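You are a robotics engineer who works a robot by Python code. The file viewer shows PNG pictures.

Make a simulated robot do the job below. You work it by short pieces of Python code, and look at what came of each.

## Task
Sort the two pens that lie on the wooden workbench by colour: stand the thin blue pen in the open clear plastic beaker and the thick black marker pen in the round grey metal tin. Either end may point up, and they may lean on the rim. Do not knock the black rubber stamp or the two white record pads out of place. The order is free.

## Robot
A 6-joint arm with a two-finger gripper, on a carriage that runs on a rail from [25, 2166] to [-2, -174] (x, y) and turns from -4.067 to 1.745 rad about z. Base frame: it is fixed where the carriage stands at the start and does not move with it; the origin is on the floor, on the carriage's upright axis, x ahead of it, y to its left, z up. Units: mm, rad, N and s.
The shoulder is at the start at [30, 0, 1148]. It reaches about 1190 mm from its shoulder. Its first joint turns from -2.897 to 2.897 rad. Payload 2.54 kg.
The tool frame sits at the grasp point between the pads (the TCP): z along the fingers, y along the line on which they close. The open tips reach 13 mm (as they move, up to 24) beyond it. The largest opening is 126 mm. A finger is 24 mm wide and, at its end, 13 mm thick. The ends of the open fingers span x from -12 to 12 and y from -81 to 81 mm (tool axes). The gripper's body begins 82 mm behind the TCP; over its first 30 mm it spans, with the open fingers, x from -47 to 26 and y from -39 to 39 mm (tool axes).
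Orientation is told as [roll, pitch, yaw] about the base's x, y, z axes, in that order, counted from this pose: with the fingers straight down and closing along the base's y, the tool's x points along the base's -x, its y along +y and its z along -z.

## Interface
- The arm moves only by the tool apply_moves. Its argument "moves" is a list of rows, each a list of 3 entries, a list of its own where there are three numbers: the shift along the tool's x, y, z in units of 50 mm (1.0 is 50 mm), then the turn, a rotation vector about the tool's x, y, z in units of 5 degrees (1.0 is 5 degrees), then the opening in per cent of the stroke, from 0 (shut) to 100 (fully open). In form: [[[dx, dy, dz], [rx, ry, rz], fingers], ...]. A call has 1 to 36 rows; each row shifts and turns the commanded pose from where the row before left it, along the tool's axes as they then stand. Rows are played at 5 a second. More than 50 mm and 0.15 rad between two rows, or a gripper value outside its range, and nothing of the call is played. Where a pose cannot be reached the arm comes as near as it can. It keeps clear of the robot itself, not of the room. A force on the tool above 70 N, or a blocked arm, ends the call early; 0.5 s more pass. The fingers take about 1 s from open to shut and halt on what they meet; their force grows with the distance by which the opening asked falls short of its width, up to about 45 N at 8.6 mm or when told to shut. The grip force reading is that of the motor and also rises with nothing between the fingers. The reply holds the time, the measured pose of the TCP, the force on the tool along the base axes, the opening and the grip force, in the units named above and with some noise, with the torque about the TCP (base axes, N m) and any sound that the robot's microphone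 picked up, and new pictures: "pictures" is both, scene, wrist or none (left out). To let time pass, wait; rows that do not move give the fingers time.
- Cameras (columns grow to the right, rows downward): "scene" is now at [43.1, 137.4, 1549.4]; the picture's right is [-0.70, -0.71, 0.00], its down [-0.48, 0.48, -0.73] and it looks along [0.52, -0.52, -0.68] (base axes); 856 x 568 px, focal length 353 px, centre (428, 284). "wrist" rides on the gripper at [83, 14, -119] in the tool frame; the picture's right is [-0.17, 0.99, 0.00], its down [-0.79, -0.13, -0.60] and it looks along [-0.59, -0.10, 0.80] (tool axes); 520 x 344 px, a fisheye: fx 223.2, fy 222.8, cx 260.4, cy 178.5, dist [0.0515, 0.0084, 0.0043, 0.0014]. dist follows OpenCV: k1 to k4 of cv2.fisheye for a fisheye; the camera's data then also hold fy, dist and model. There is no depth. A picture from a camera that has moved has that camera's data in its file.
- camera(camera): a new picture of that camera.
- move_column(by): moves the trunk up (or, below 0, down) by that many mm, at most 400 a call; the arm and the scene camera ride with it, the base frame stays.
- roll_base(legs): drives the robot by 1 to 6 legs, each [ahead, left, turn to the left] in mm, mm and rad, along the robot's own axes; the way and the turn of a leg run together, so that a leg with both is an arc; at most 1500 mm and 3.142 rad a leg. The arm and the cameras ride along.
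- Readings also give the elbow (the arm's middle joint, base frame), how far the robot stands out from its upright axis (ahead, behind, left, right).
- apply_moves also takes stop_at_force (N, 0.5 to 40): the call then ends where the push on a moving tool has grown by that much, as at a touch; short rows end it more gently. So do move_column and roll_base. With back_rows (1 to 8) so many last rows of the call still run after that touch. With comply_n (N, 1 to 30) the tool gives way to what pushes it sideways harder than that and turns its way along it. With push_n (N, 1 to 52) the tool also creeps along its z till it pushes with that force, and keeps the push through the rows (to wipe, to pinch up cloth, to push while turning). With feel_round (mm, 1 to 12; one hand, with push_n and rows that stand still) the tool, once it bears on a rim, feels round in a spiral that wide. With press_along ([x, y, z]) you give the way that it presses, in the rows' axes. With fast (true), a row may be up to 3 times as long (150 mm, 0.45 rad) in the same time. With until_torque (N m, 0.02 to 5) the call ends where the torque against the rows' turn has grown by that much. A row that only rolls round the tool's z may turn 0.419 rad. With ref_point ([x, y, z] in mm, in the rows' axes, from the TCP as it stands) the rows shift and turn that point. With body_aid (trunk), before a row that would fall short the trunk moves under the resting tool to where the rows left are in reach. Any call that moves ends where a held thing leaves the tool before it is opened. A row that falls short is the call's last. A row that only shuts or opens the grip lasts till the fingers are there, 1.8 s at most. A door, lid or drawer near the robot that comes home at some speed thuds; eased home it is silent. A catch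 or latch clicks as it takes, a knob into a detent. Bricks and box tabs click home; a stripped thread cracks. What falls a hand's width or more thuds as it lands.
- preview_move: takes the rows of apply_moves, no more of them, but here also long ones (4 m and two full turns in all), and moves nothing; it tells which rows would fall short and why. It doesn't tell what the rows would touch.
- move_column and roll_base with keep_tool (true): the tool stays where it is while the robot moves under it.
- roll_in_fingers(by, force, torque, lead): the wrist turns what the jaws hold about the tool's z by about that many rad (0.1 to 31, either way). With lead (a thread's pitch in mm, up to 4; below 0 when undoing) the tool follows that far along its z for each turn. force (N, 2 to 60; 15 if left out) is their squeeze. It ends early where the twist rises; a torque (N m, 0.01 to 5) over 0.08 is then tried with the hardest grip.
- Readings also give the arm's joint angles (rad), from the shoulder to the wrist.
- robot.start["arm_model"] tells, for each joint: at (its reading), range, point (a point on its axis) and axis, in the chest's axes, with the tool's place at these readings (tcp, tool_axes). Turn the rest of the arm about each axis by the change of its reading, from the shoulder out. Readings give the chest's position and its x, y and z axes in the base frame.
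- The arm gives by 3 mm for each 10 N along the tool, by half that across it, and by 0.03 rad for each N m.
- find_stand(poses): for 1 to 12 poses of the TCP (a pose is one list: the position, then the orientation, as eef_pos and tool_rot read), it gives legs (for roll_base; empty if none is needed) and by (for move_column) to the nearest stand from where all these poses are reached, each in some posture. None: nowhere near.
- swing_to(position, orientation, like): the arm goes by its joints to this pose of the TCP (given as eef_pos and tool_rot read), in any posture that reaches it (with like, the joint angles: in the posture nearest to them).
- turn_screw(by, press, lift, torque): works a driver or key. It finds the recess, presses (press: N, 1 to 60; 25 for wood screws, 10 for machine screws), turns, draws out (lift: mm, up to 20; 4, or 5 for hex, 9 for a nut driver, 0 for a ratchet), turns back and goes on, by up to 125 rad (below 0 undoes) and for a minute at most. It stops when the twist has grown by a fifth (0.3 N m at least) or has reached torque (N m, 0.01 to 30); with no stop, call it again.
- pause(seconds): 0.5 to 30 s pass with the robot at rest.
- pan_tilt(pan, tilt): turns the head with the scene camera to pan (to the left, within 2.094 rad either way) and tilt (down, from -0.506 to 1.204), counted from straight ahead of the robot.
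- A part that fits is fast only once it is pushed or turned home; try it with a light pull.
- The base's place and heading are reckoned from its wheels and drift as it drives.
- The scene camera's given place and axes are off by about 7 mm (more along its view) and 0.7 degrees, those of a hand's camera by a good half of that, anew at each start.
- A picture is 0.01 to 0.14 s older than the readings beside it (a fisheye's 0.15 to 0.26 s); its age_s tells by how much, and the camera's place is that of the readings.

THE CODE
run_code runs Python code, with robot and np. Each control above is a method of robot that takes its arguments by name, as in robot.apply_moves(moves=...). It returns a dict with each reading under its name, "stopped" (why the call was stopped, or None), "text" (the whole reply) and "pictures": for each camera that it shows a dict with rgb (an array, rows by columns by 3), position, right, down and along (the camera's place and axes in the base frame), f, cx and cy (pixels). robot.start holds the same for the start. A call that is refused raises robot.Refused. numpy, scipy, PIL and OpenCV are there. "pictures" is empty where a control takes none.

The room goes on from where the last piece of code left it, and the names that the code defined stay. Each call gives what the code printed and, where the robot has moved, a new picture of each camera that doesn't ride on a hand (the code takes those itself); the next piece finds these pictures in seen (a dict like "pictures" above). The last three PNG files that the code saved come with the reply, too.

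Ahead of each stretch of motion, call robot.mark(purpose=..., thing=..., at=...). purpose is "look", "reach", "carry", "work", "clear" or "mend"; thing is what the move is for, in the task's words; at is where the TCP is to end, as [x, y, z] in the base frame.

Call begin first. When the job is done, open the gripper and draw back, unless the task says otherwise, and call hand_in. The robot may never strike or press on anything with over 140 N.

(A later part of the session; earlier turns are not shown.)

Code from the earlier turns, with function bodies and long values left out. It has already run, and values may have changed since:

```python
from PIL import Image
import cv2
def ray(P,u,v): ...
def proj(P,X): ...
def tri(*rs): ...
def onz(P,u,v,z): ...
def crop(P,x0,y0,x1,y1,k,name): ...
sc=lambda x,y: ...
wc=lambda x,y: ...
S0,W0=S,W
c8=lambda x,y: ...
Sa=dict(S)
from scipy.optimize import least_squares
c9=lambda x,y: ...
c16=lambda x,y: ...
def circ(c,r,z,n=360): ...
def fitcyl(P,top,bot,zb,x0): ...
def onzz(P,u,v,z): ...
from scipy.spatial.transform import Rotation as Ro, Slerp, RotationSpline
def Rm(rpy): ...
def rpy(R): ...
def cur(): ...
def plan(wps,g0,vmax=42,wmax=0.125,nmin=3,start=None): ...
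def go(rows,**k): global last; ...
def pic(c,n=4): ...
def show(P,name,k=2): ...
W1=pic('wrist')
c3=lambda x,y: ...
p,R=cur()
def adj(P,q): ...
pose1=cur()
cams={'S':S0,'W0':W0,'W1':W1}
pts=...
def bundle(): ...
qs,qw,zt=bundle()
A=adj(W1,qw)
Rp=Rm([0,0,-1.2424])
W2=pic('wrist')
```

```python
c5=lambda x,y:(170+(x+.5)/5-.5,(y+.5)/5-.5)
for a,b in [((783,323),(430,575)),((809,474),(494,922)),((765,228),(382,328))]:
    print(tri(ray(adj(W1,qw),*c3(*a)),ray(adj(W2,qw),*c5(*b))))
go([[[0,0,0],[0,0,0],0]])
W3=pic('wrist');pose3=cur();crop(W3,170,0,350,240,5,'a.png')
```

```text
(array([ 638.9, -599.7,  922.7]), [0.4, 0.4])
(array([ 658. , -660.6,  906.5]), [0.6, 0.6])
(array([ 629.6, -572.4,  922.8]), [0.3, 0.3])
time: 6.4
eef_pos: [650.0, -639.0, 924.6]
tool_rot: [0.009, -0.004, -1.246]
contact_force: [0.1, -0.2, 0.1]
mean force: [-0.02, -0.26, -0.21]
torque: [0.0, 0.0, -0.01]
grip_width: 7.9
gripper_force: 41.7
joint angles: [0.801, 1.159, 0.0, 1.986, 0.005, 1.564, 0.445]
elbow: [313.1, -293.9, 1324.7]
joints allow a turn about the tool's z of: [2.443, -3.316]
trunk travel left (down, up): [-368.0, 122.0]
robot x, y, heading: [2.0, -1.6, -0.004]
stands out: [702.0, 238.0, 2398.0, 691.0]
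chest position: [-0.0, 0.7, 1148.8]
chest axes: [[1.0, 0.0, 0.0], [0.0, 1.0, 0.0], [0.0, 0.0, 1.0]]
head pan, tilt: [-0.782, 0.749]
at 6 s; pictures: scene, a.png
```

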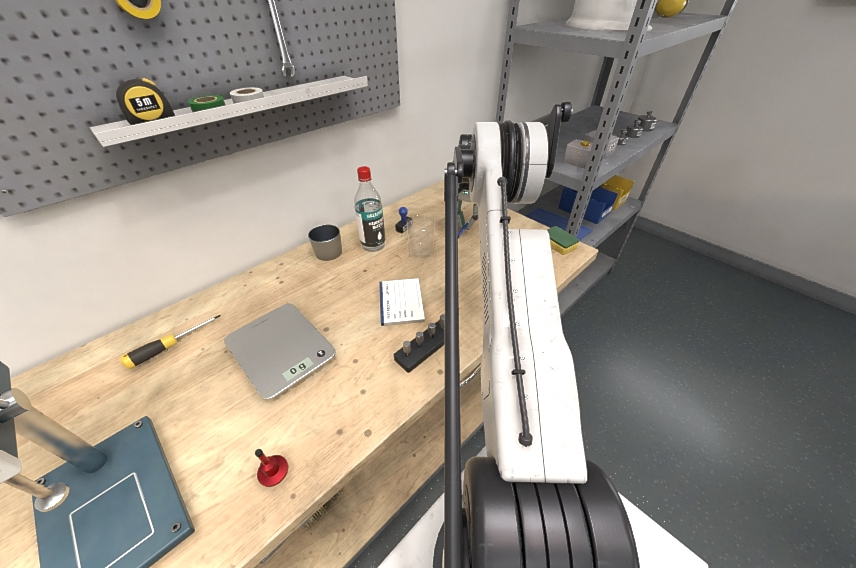

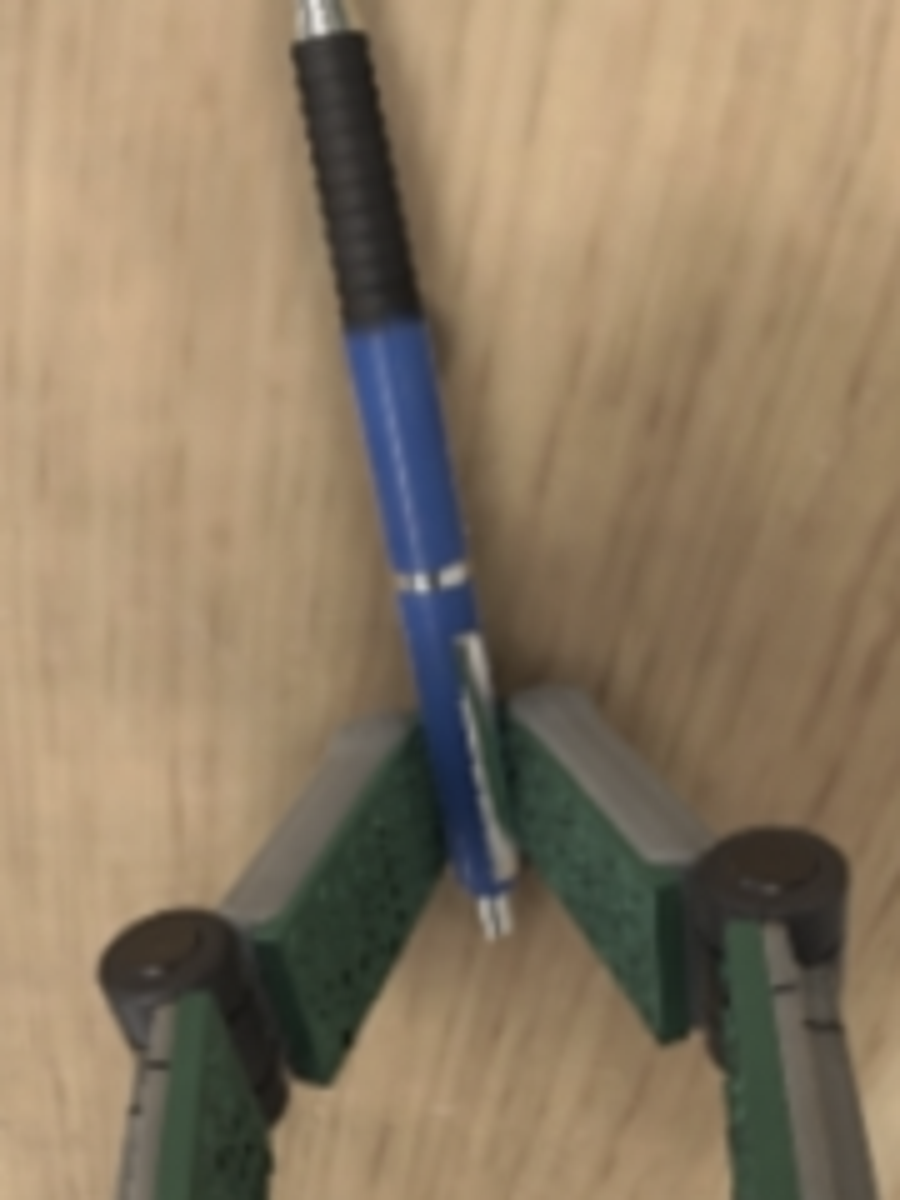

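```python
tipT=np.array([121,0,19.])
def camat(p,R):
    p1,R1=pose1;A=adj(W1,qw);Q=dict(A);M=R@R1.T
    Q['position']=p+M@(A['position']-p1)
    for k in('right','down','along'):Q[k]=M@A[k]
    return Q
SA=adj(S0,qs)
print(fitcyl(SA,[c16(*q) for q in [(358,245),(455,490),(550,470),(625,370),(560,285),(212,370)]],[c16(*q) for q in [(430,925),(300,890),(560,880)]],900.5,[650,-420,38,1000]))
bk=np.array([663,-449.])
for p,e in [([650,-500,1115],[0,-.6,-.65]),([640,-500,1115],[0,-.55,-.65]),([630,-490,1115],[0,-.6,-.62])]:
    R=Rm(e);C=camat(np.array(p,float),R)
    a=np.array([proj(C,X) for X in circ(bk,38,996,20)]);b=np.array([proj(C,X) for X in circ(bk,38,901,20)])
    print(p+R@tipT,a.min(0).round(),a.max(0).round(),b.min(0).round(),b.max(0).round())
rows=plan([([646,-632,990],Rm([0,-.08,-1.2]),0),([630,-490,1115],Rm([0,-.6,-.62]),0)],0,vmax=32,wmax=.11)
for p,R in plan.path:
    t=p+R@tipT;c=p+R@[83,14,-119];print(p.round(),t.round(),round(np.linalg.norm(t[:2]-bk)),c.round())
print(robot.preview_move(moves=rows)['text'])
```

```text
(array([ 668.8, -451.1,   38.7,  995.1]), array([ 3.3,  0.9,  1.8, -1.5, -1.5, -2.3,  1.8, -1.2, -1.3]))
[ 579.0391581  -446.05525582 1030.99688404] [258. -14.] [346.  59.] [251. -50.] [318.  11.]
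[ 565.78555771 -443.58185449 1035.55687938] [267.  -0.] [350.  69.] [258. -34.] [322.  24.]
[ 557.4529885  -438.20803508 1030.99688404] [266.  12.] [346.  75.] [257. -29.] [320.  26.]
[ 649. -639.  935.] [ 611. -524.  915.] 92 [ 635. -555. 1053.]
[ 648. -637.  956.] [ 608. -524.  933.] 93 [ 632. -551. 1072.]
[ 646. -633.  984.] [ 604. -522.  957.] 94 [ 627. -543. 1097.]
[ 645. -627. 1006.] [ 599. -519.  973.] 94 [ 621. -534. 1115.]
[ 643. -618. 1027.] [ 593. -513.  989.] 95 [ 612. -520. 1131.]
[ 641. -605. 1047.] [ 586. -505. 1002.] 95 [ 602. -504. 1145.]
[ 639. -588. 1065.] [ 579. -494. 1013.] 95 [ 590. -485. 1156.]
[ 637. -568. 1082.] [ 572. -483. 1022.] 97 [ 576. -465. 1165.]
[ 634. -545. 1096.] [ 566. -469. 1028.] 99 [ 561. -443. 1170.]
[ 632. -519. 1107.] [ 561. -454. 1031.] 103 [ 545. -421. 1170.]
[ 631. -500. 1113.] [ 558. -444. 1031.] 105 [ 533. -407. 1168.]
[ 630. -490. 1115.] [ 557. -438. 1031.] 106 [ 528. -400. 1166.]
every row is in reach
at 6 s; pictures: scene
```

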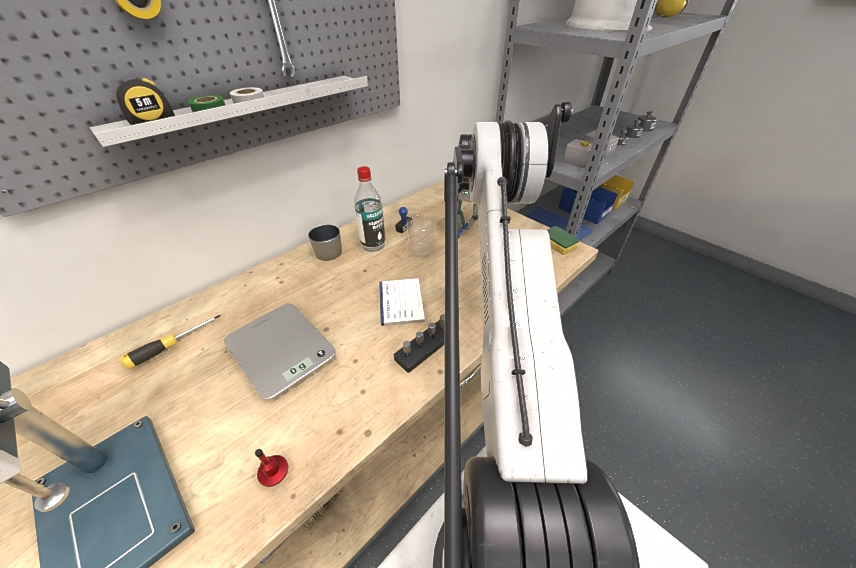

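```python
robot.mark(purpose='carry',thing='thin blue pen',at=[675,-456,1020])
go(plan([([646,-632,985],Rm([0,-.08,-1.2]),0),([637,-492,1092],Rm([0,-.5,-.62]),0)],0,vmax=32,wmax=.11))
W4=pic('wrist',8);pose4=cur();show(W4,'a.png',3);crop(W4,220,0,380,130,8,'b.png')
```

```text
time: 9.1
eef_pos: [638.2, -489.4, 1092.0]
tool_rot: [-0.004, -0.498, -0.613]
contact_force: [0.6, -1.1, -0.1]
torque: [-0.02, -0.07, 0.01]
grip_width: 7.9
gripper_force: 44.4
joint angles: [0.688, 0.534, 0.0, 2.171, 0.035, 1.073, -0.08]
elbow: [203.8, -144.0, 1532.3]
joints allow a turn about the tool's z of: [2.967, -2.793]
trunk travel left (down, up): [-368.0, 122.0]
robot x, y, heading: [2.0, -1.6, -0.004]
stands out: [664.0, 238.0, 2398.0, 519.0]
chest position: [-0.1, 0.8, 1148.8]
chest axes: [[1.0, 0.0, 0.0001], [0.0, 1.0, -0.0001], [-0.0001, 0.0001, 1.0]]
head pan, tilt: [-0.782, 0.749]
at 9 s; pictures: scene, a.png, b.png
```

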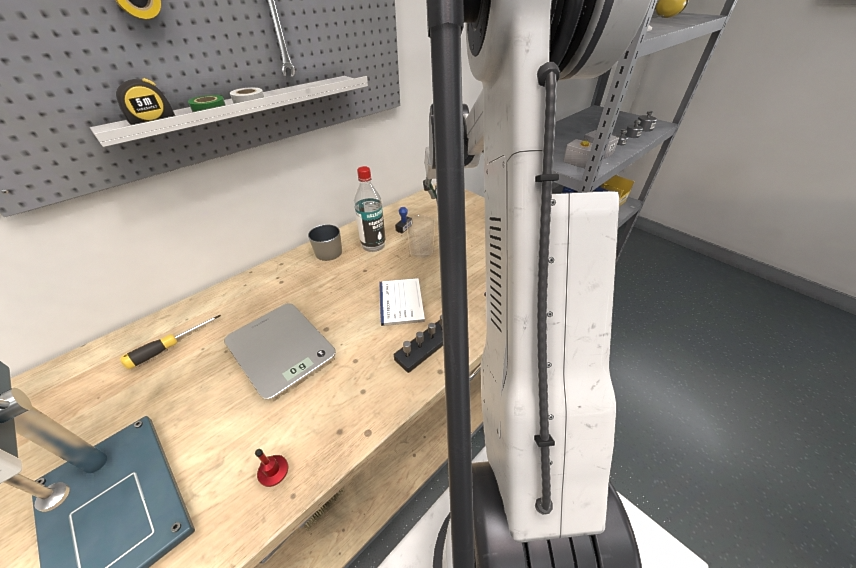

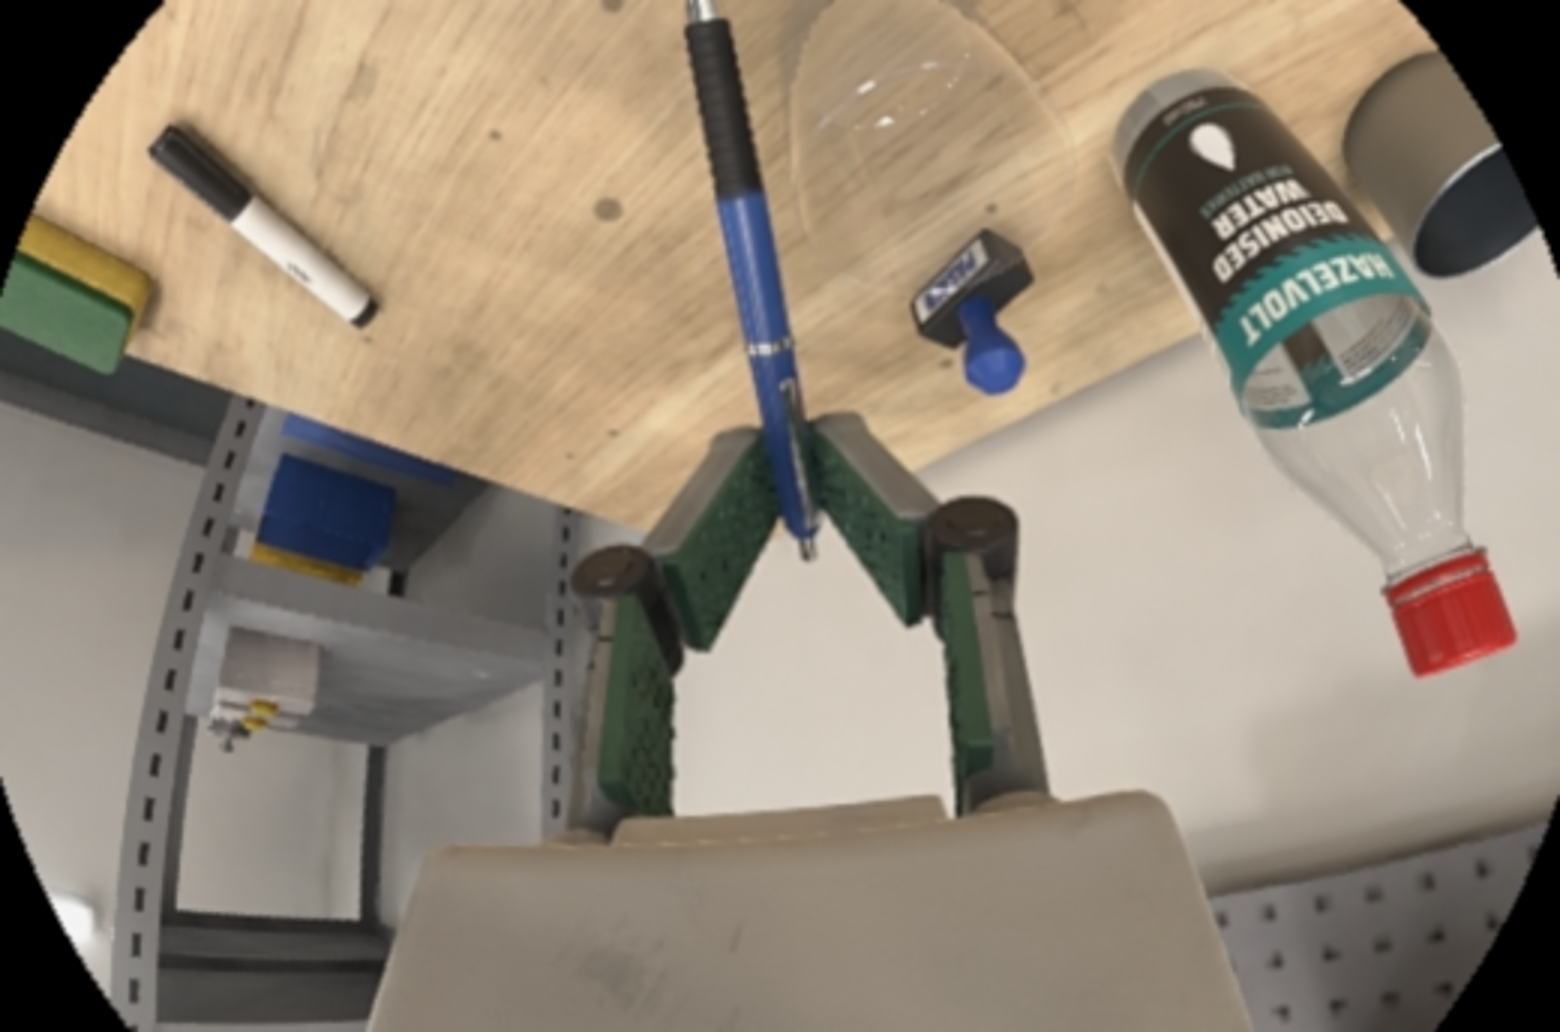

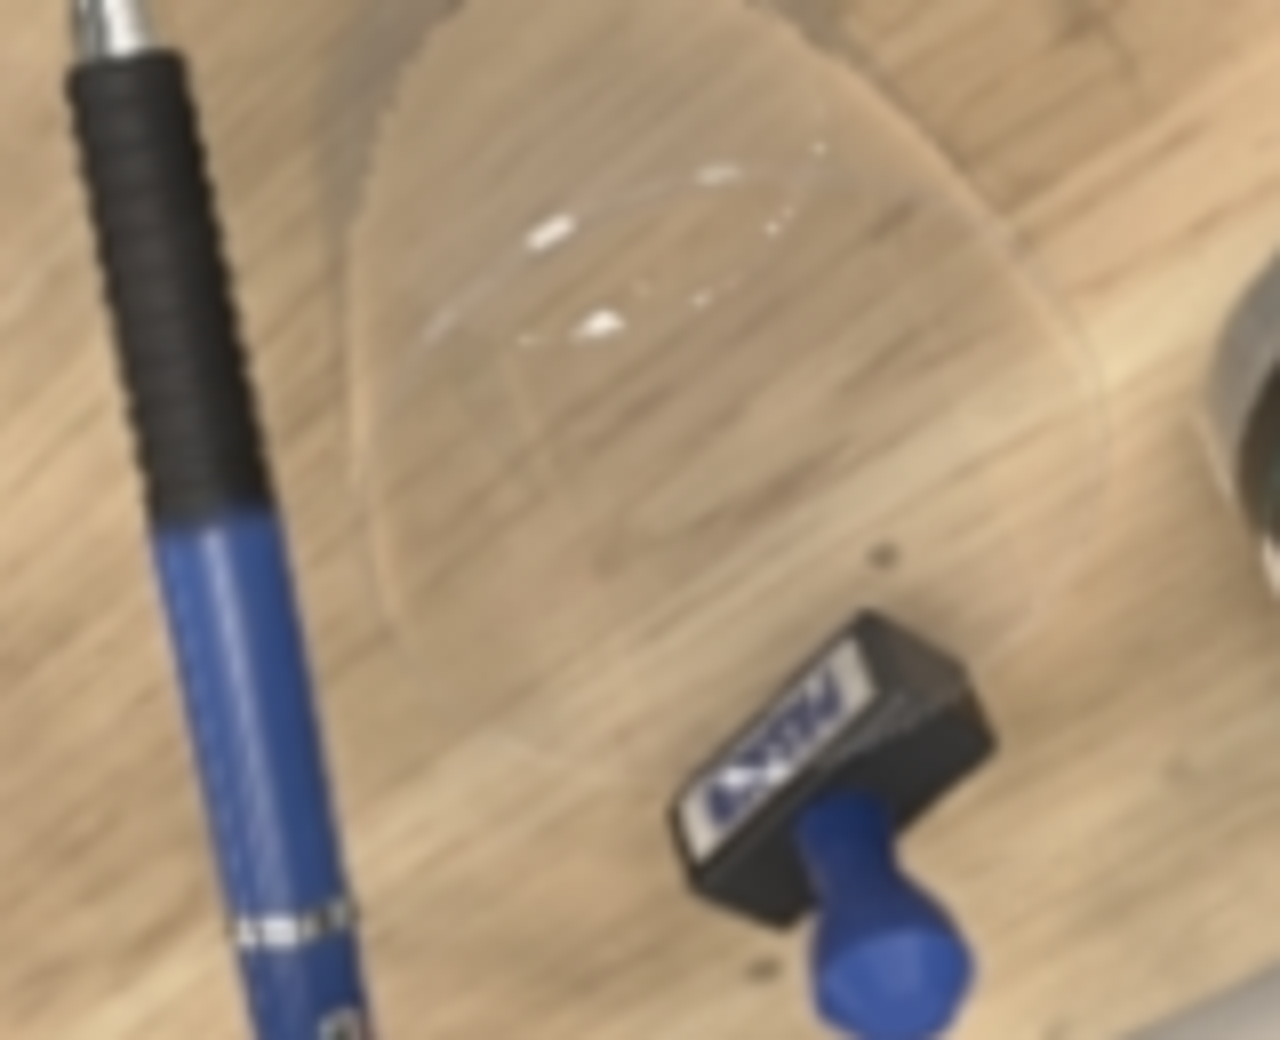

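```python
d8=lambda x,y:(220+(x+.5)/8-.5,(y+.5)/8-.5)
cams['W4']=W4
pts['knot2'][1]['W4']=c3(494,134);pts['k3'][1]['W4']=c3(614,433);pts['ball'][1]['W4']=c3(994,364);pts['cap'][1]['W4']=c3(241,210)
pts['k5']=(0,{'W4':d8(881,555),'S':c16(105,570)});pts['knot4'][1]['W4']=c3(613,3)
qs,qw,zt=bundle()
SA=adj(S0,qs);A4=adj(W4,qw)
def fitrim(obs,x0):
    f=lambda p:[np.linalg.norm(onzz(P,*q,p[3])[:2]-p[:2])-p[2] for P,qq in obs for q in qq]
    r=least_squares(f,x0);return r.x.round(1),r.fun.round(1)
sb=[c16(*q) for q in [(358,245),(455,490),(550,470),(625,370),(560,285),(212,370)]]
wb=[d8(*q) for q in [(550,232),(715,174),(435,328),(372,500),(400,630),(560,765),(1110,430),(1030,630),(1000,250)]]
B=fitrim([(SA,sb),(A4,wb)],[665,-450,38,995]);print('beaker',B)
print('beaker floor far edge',[ (onz(A4,*d8(*q),904), round(np.linalg.norm(onz(A4,*d8(*q),904)[:2]-B[0][:2]),1)) for q in [(525,340),(600,322),(700,300),(772,228),(820,148)]])
st=[c9(*q) for q in [(73,680),(230,580),(362,640),(200,742),(310,705),(130,602),(110,725)]]
wt=[c3(*q) for q in [(1413,245),(1435,200),(1470,165),(1500,147),(1445,278),(1490,262),(1530,232)]]
T=fitrim([(SA,st),(A4,wt)],[845,-240,43,975]);print('tin',T)
print('bottle cap',tri(ray(SA,*c9(580,125)),ray(A4,*c3(1455,620))))
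def overlay(P,curves,box,k,name):
    x0,y0,x1,y1=box;im=np.array(Image.fromarray(P['rgb'][y0:y1,x0:x1]).resize(((x1-x0)*k,(y1-y0)*k),Image.BICUBIC))
    for c in curves:
        for X in c:
            u,v=proj(P,X);cv2.circle(im,(int((u-x0+.5)*k),int((v-y0+.5)*k)),2,(255,0,0),-1)
    Image.fromarray(im).save(name)
b=B[0];t=T[0]
cs=[circ(b,b[2],b[3],40),circ(b,b[2],901,40),circ(t,t[2],t[3],40),circ(t,t[2],901,40)]
overlay(A4,cs,(240,0,520,140),5,'a.png');SA['rgb']=Sa['rgb'];overlay(SA,cs,(300,200,450,270),9,'b.png')
```

```text
[ -0.388   0.146   1.094   0.003  -0.     -0.006  -2.08    1.194   0.288
   0.     -0.003   0.    901.458  22.113  23.156] sd z 1.5907594550274724 rms 5.503806465918003
beaker (array([ 658.4, -442.2,   39. , 1002.8]), array([ 2.1, -0. ,  0.5, -3.1, -3. , -2.6,  1.1,  0.7,  1.5,  0.6,  0.4,
        1.6,  0.6,  0.8, -1. ]))
beaker floor far edge [(array([ 681.6, -473. ,  904. ]), np.float64(38.6)), (array([ 687.1, -462.4,  904. ]), np.float64(35.1)), (array([ 694.6, -448.4,  904. ]), np.float64(36.7)), (array([ 691.5, -432.6,  904. ]), np.float64(34.5)), (array([ 685. , -419.4,  904. ]), np.float64(35.0))]
tin (array([ 849.3, -240.6,   43.7,  970.2]), array([ 0.3,  1.8,  1.8,  0.9, -1.3,  3.8, -0.1, -2. , -0.8,  0.5,  0.6,
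       -1.5, -2.1, -1.9]))
bottle cap (array([ 779. , -355.1, 1135.3]), [0.1, 0.1])
at 9 s; pictures: a.png, b.png
```

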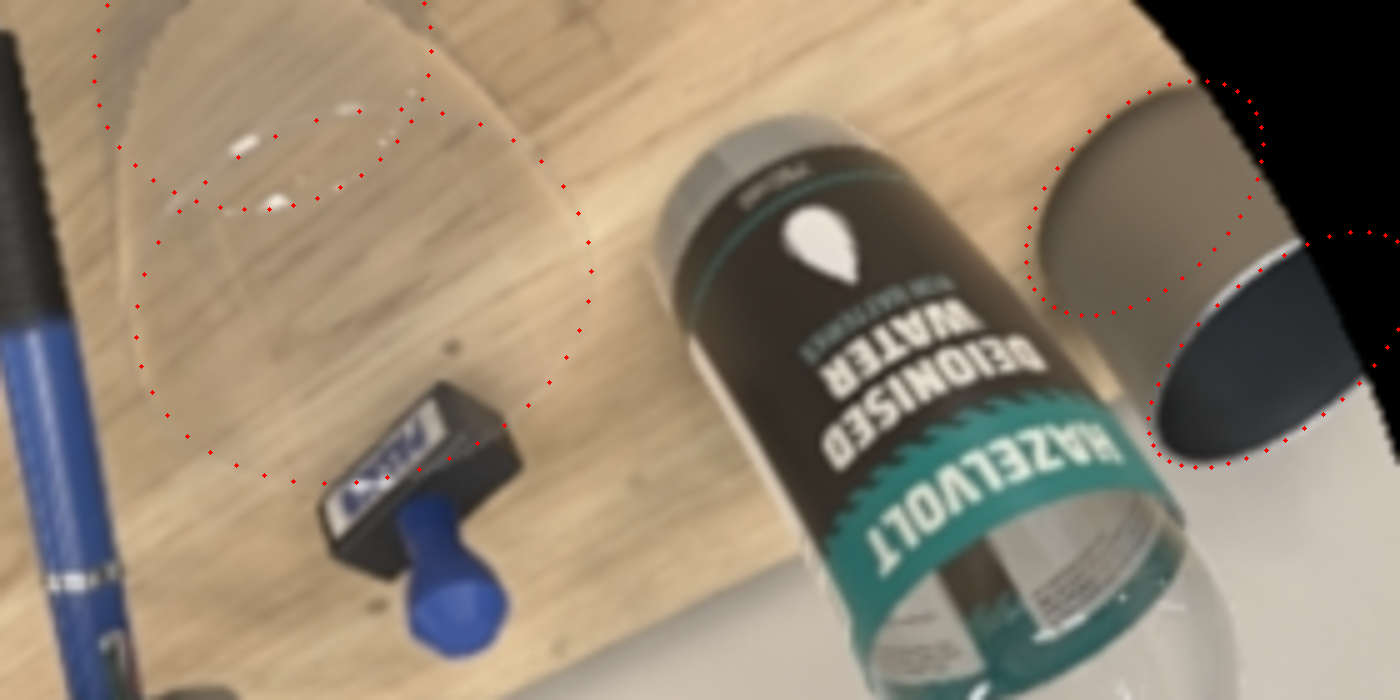

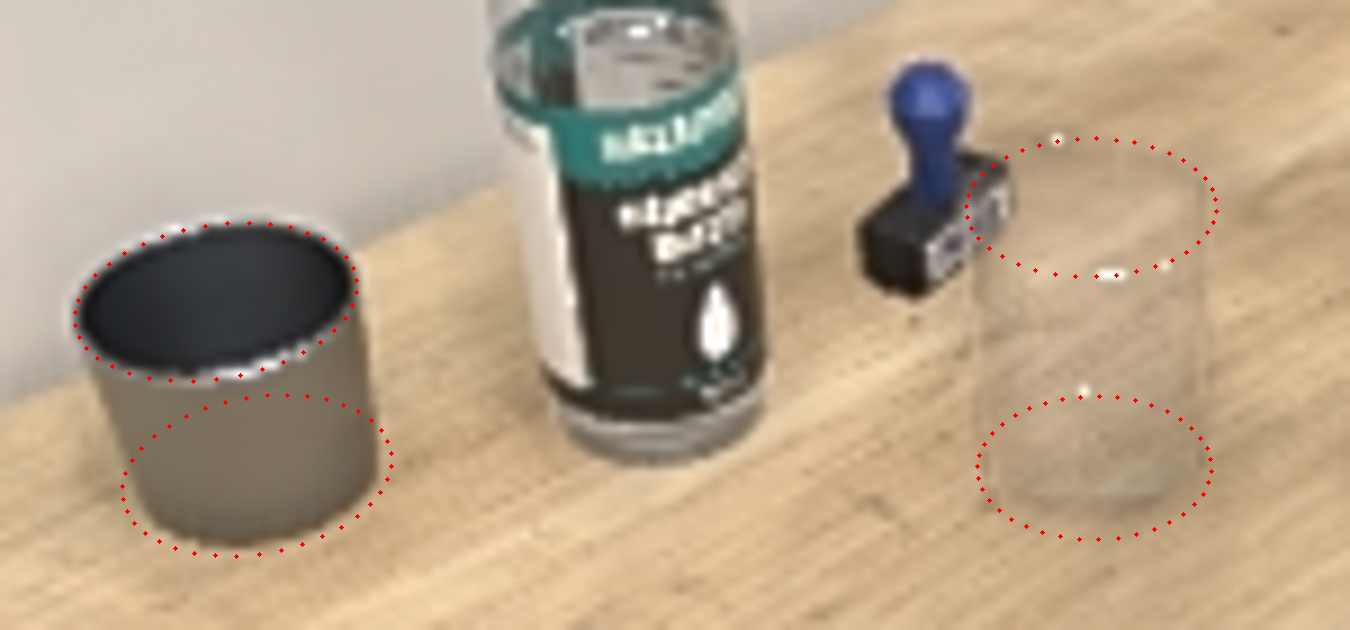

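```python
def planref(wps,g0,ref,vmax=30,wmax=0.11,show_path=False):
    p0,Rc=cur();ref=np.array(ref,float)
    while True:
        r=plan(wps,g0,vmax,wmax,start=(p0+Rc@ref,Rc));path=[(p-R@ref,R) for p,R in plan.path]
        rows=[];pp,Rp=p0,Rc
        for (p,R),row in zip(path,r):
            rows.append([(Rp.T@(p-pp)/50).tolist(),row[1],row[2]]);pp,Rp=p,R
        if max(np.linalg.norm(q[0]) for q in rows)<.98: plan.path=path;return rows
        vmax*=.93;wmax*=.93
bk=np.array([658.5,-442.5]);yb=-0.614;u=np.array([np.cos(yb),np.sin(yb)])
Rb=lambda beta:Rm([0,-np.radians(90-beta),yb])
rows=planref([([*(bk-45*u+[-6,-8]),1034],Rb(36),0),([*(bk-8*u),1018],Rb(22),0),([*(bk-9*u),975],Rb(18),0),([*(bk-20*u),908],Rb(18),0)],0,tipT,vmax=20,wmax=.09)
for p,R in plan.path:
    t=p+R@tipT;d=t[:2]-bk;print(p.round(),round(d@u),round(d@[-u[1],u[0]]),round(t[2]))
pv=robot.preview_move(moves=rows)['text'];print(pv)
if 'every row' in pv:
    robot.mark(purpose='carry',thing='thin blue pen',at=plan.path[-1][0].round(1).tolist())
    go(rows);p,R=cur();print('tip',p+R@tipT)
    W5=pic('wrist');show(W5,'a.png',2);crop(pic('scene'),360,170,480,280,8,'b.png')
```

```text
[ 640. -487. 1097.] -85 -47 1020
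[ 643. -481. 1107.] -81 -41 1025
[ 647. -475. 1119.] -74 -33 1030
[ 652. -469. 1129.] -66 -25 1032
[ 656. -463. 1136.] -57 -18 1034
[ 660. -458. 1142.] -48 -12 1034
[ 666. -454. 1145.] -35 -5 1033
[ 673. -455. 1144.] -18 -2 1027
[ 675. -454. 1138.] -8 0 1019
[ 671. -451. 1125.] -8 0 1005
[ 667. -449. 1104.] -9 0 983
[ 666. -448. 1085.] -10 0 964
[ 664. -447. 1066.] -12 0 945
[ 662. -445. 1047.] -16 0 927
[ 659. -443. 1035.] -18 0 914
[ 658. -442. 1029.] -20 0 908
every row is in reach
time: 12.7
eef_pos: [657.1, -443.0, 1030.7]
tool_rot: [0.011, -1.249, -0.627]
contact_force: [0.1, -0.3, -0.7]
torque: [-0.02, -0.01, -0.01]
grip_width: 7.9
gripper_force: 44.8
joint angles: [0.614, 0.709, 0.0, 2.765, -0.005, 0.321, 0.009]
elbow: [268.5, -168.3, 1489.0]
joints allow a turn about the tool's z of: [2.967, -2.967]
trunk travel left (down, up): [-368.0, 122.0]
robot x, y, heading: [2.0, -1.6, -0.004]
stands out: [686.0, 237.0, 2398.0, 469.0]
chest position: [-0.0, 0.7, 1148.8]
chest axes: [[1.0, 0.0, 0.0], [0.0, 1.0, 0.0], [0.0, 0.0, 1.0]]
head pan, tilt: [-0.782, 0.749]
tip [ 640.82823732 -430.95253512  909.90228343]
at 13 s; pictures: scene, a.png, b.png
```

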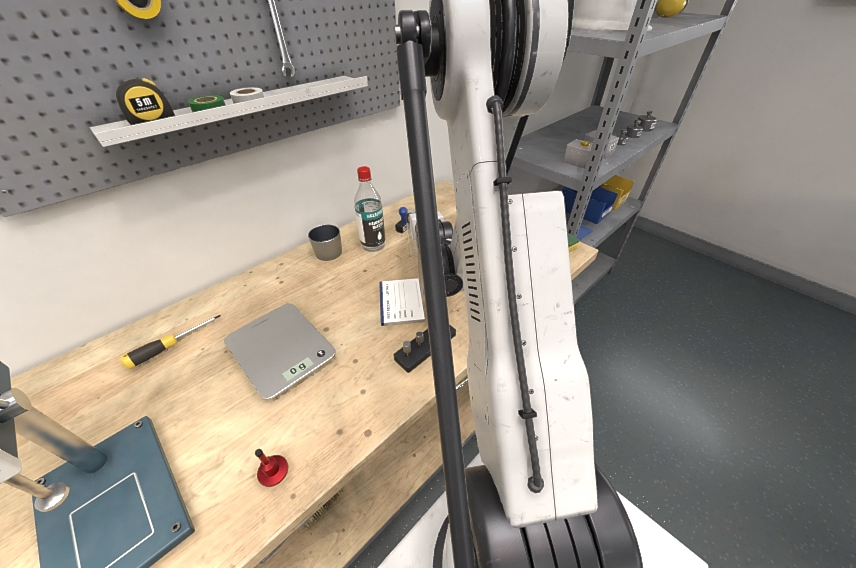

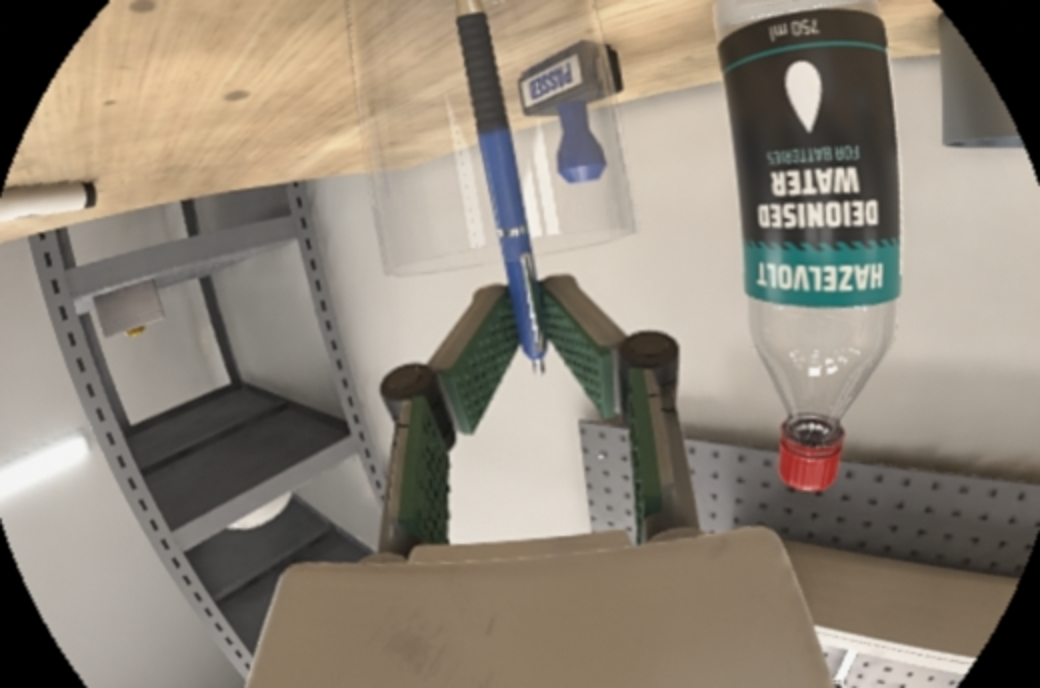

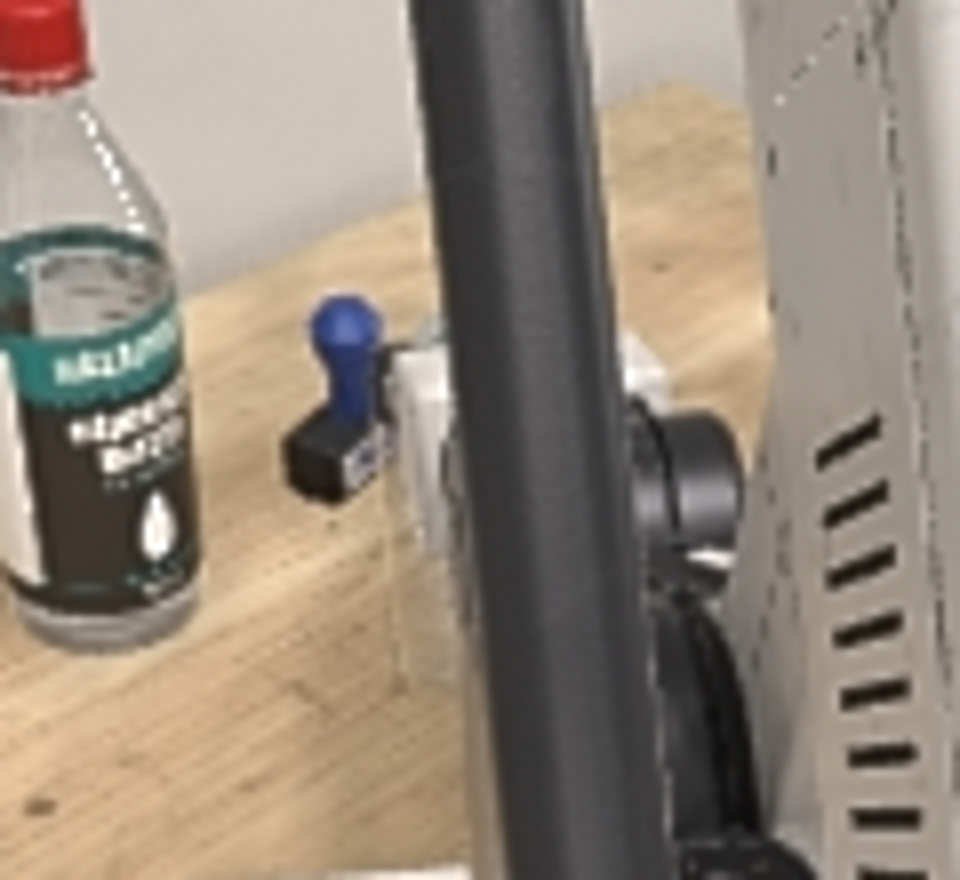

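```python
p,R=cur()
robot.mark(purpose='clear',thing='thin blue pen',at=(p+[0,0,-3]).round(1).tolist())
go([[(R.T@[0,0,-3]/50).tolist(),[0,0,0],0],[[0,0,0],[0,0,0],24]])
W6=pic('wrist');show(W6,'a.png',2)
```

```text
time: 13.3
eef_pos: [656.5, -441.7, 1028.8]
tool_rot: [0.008, -1.26, -0.625]
contact_force: [0.4, 0.5, 0.0]
torque: [0.01, 0.01, -0.04]
grip_width: 28.9
gripper_force: 0.0
joint angles: [0.614, 0.717, 0.0, 2.773, -0.007, 0.312, 0.01]
elbow: [269.1, -168.1, 1483.0]
joints allow a turn about the tool's z of: [2.967, -2.967]
trunk travel left (down, up): [-368.0, 122.0]
robot x, y, heading: [2.0, -1.6, -0.004]
stands out: [693.0, 238.0, 2398.0, 478.0]
chest position: [-0.1, 0.7, 1148.8]
chest axes: [[1.0, 0.0, 0.0001], [0.0, 1.0, 0.0], [-0.0001, 0.0, 1.0]]
head pan, tilt: [-0.782, 0.749]
at 13 s; pictures: scene, a.png
```

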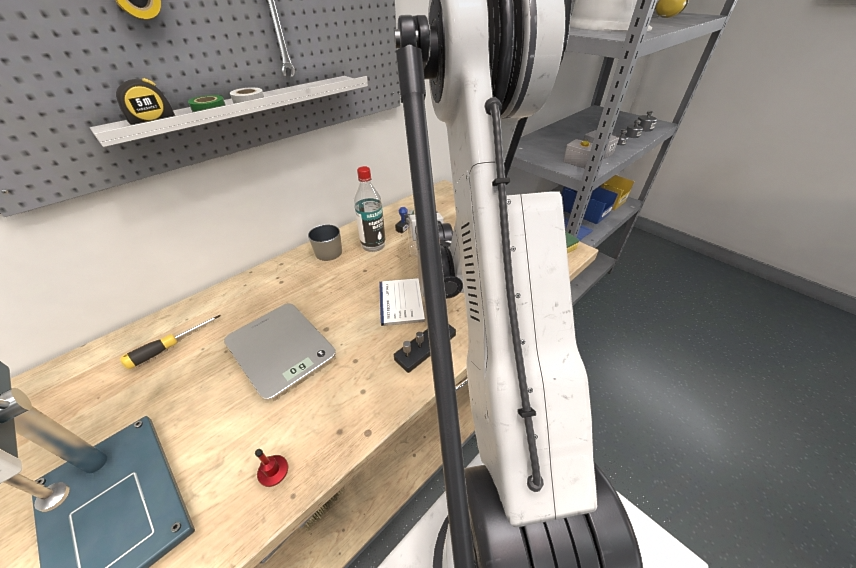

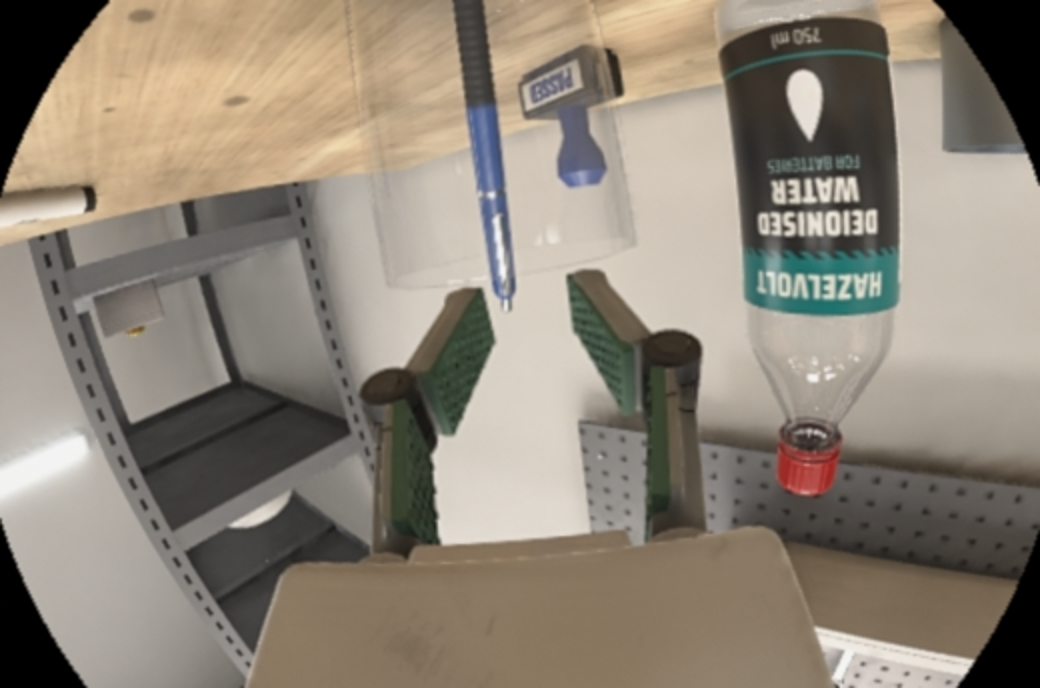

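```python
A=adj(W1,qw)
m0=onz(A,*c3(255,378),910.5);m1=onz(A,*c3(543,530),910.5);print(m0,m1,onz(A4,*c3(160,137),910.5),onz(A4,*c3(369,316),910.5))
ym=np.arctan2(*(m1-m0)[[1,0]]);um=(m1-m0)/np.linalg.norm(m1-m0);gm=m0+108*um;print(ym,gm)
rows=plan([([622,-432,1062],Rm([0,-1.05,-.61]),28),([560,-580,1040],Rm([0,-.4,-.5]),35),([gm[0],gm[1],975],Rm([0,0,ym]),37)],24,vmax=36,wmax=.12)
for p,R in plan.path: print(p.round(),(p+R@[12,0,24]).round())
pv=robot.preview_move(moves=rows)['text'];print(pv)
if 'every row' in pv:
    robot.mark(purpose='reach',thing='thick black marker pen',at=[float(gm[0]),float(gm[1]),926])
    go(rows);W7=pic('wrist');show(W7,'a.png',3);crop(pic('scene'),360,170,480,280,8,'b.png')
```

```text
[ 438.1 -644.   910.5] [ 559.2 -699.2  910.5] [ 440.9 -644.9  910.5] [ 563.  -702.   910.5]
-0.42768464092036873 [ 536.37227994 -688.79463132  910.5       ]
[ 649. -438. 1037.] [ 664. -449. 1018.]
[ 636. -433. 1053.] [ 649. -443. 1032.]
[ 619. -432. 1062.] [ 630. -441. 1039.]
[ 605. -444. 1061.] [ 615. -451. 1036.]
[ 593. -469. 1058.] [ 600. -473. 1032.]
[ 582. -501. 1054.] [ 586. -504. 1028.]
[ 572. -536. 1049.] [ 574. -537. 1022.]
[ 563. -569. 1042.] [ 562. -569. 1016.]
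[ 555. -598. 1034.] [ 552. -597. 1007.]
[ 548. -628. 1018.] [ 542. -625.  992.]
[ 542. -658.  998.] [ 533. -654.  973.]
[ 538. -678.  983.] [ 528. -674.  958.]
[ 536. -689.  975.] [ 525. -684.  951.]
every row is in reach
time: 16.6
eef_pos: [537.9, -691.0, 974.4]
tool_rot: [0.002, 0.004, -0.428]
contact_force: [-0.9, -0.2, -0.3]
torque: [-0.01, 0.0, -0.03]
grip_width: 44.8
gripper_force: 0.1
joint angles: [0.937, 1.026, 0.0, 1.997, 0.0, 1.574, -0.506]
elbow: [257.9, -307.9, 1382.9]
joints allow a turn about the tool's z of: [3.491, -2.443]
trunk travel left (down, up): [-368.0, 122.0]
robot x, y, heading: [2.0, -1.6, -0.004]
stands out: [591.0, 238.0, 2398.0, 744.0]
chest position: [-0.1, 0.8, 1148.8]
chest axes: [[1.0, 0.0, 0.0001], [0.0, 1.0, -0.0001], [-0.0001, 0.0001, 1.0]]
head pan, tilt: [-0.782, 0.749]
at 17 s; pictures: scene, a.png, b.png
```

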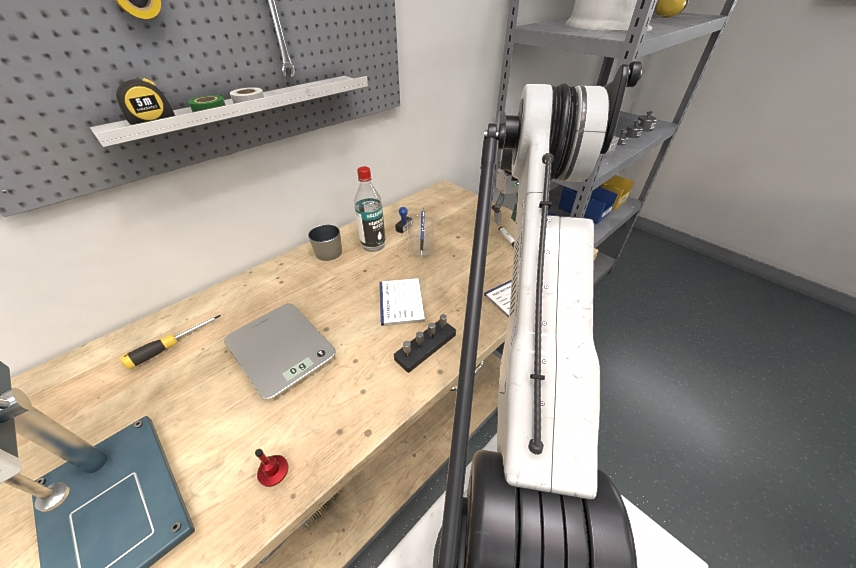

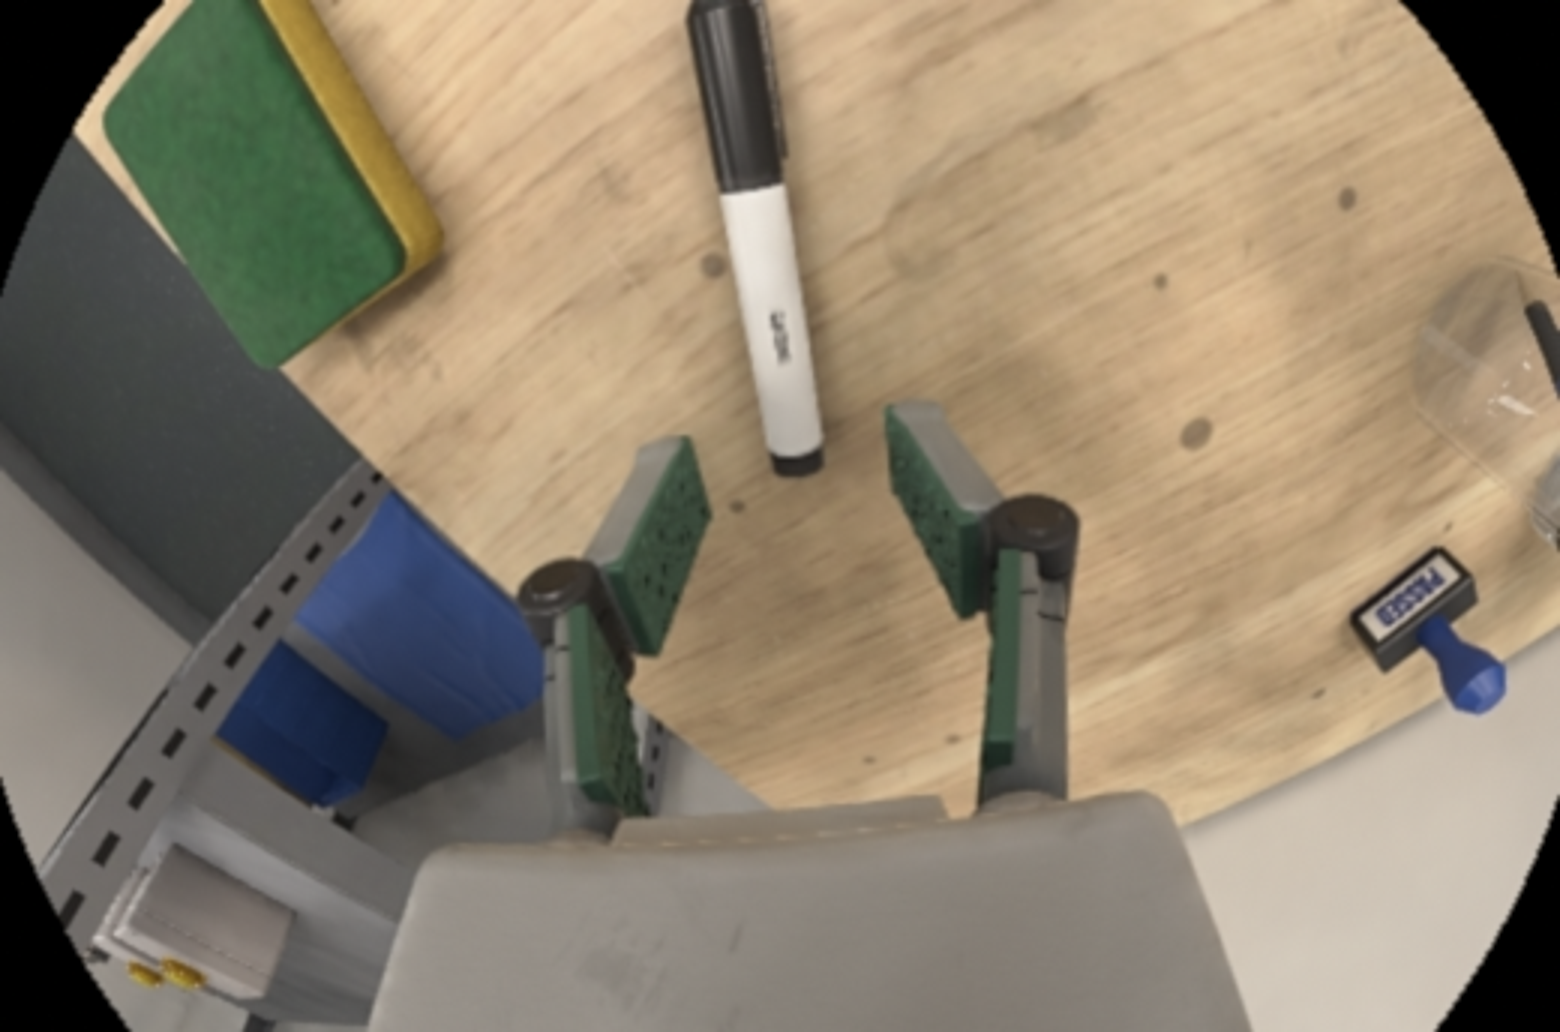

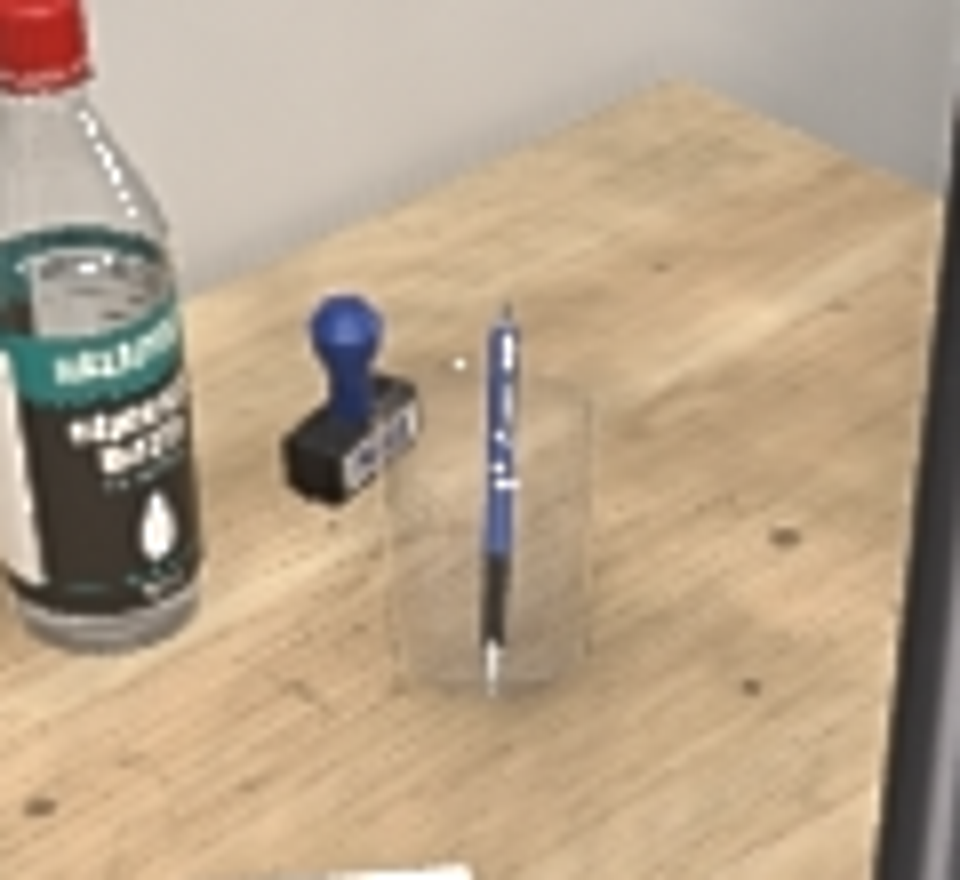

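```python
A7=adj(W7,qw)
a=onz(A7,*c3(722,0),910);b_=onz(A7,*c3(753,188),910);c_=onz(A7,*c3(797,464),910)
print(a,b_,c_,'dia',np.linalg.norm(onz(A7,*c3(722,196),910)-onz(A7,*c3(785,187),910)))
um=(c_-b_)/np.linalg.norm(c_-b_);ym=np.arctan2(um[1],um[0]);gm=c_-26*um;gm[2]=927;print(gm,ym)
robot.mark(purpose='reach',thing='thick black marker pen',at=gm.round(1).tolist())
rows=plan([(gm,Rm([0,0,ym]),37)],37,vmax=16)+[[[0,0,0],[0,0,0],37],[[0,0,0],[0,0,0],0]]
go(rows);W8=pic('wrist');pose8=cur();show(W8,'a.png',2)
```

```text
[ 439.2 -643.3  910. ] [ 483.1 -664.8  910. ] [ 559.6 -702.1  910. ] dia 16.5918654767932
[ 536.22996559 -690.70519891  927.        ] -0.453663705322563
time: 18.8
eef_pos: [536.5, -689.8, 924.6]
tool_rot: [0.001, 0.001, -0.447]
contact_force: [1.2, 0.6, 0.4]
mean force: [0.02, 0.08, -0.13]
torque: [0.01, 0.0, 0.0]
grip_width: 14.4
gripper_force: 44.1
joint angles: [0.939, 1.079, 0.0, 2.072, -0.002, 1.573, -0.49]
elbow: [264.0, -315.8, 1359.9]
joints allow a turn about the tool's z of: [3.491, -2.443]
trunk travel left (down, up): [-368.0, 122.0]
robot x, y, heading: [2.0, -1.6, -0.004]
stands out: [589.0, 238.0, 2398.0, 744.0]
chest position: [-0.0, 0.7, 1148.8]
chest axes: [[1.0, 0.0, 0.0], [0.0, 1.0, 0.0], [0.0, 0.0, 1.0]]
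head pan, tilt: [-0.782, 0.749]
at 19 s; pictures: scene, a.png
```

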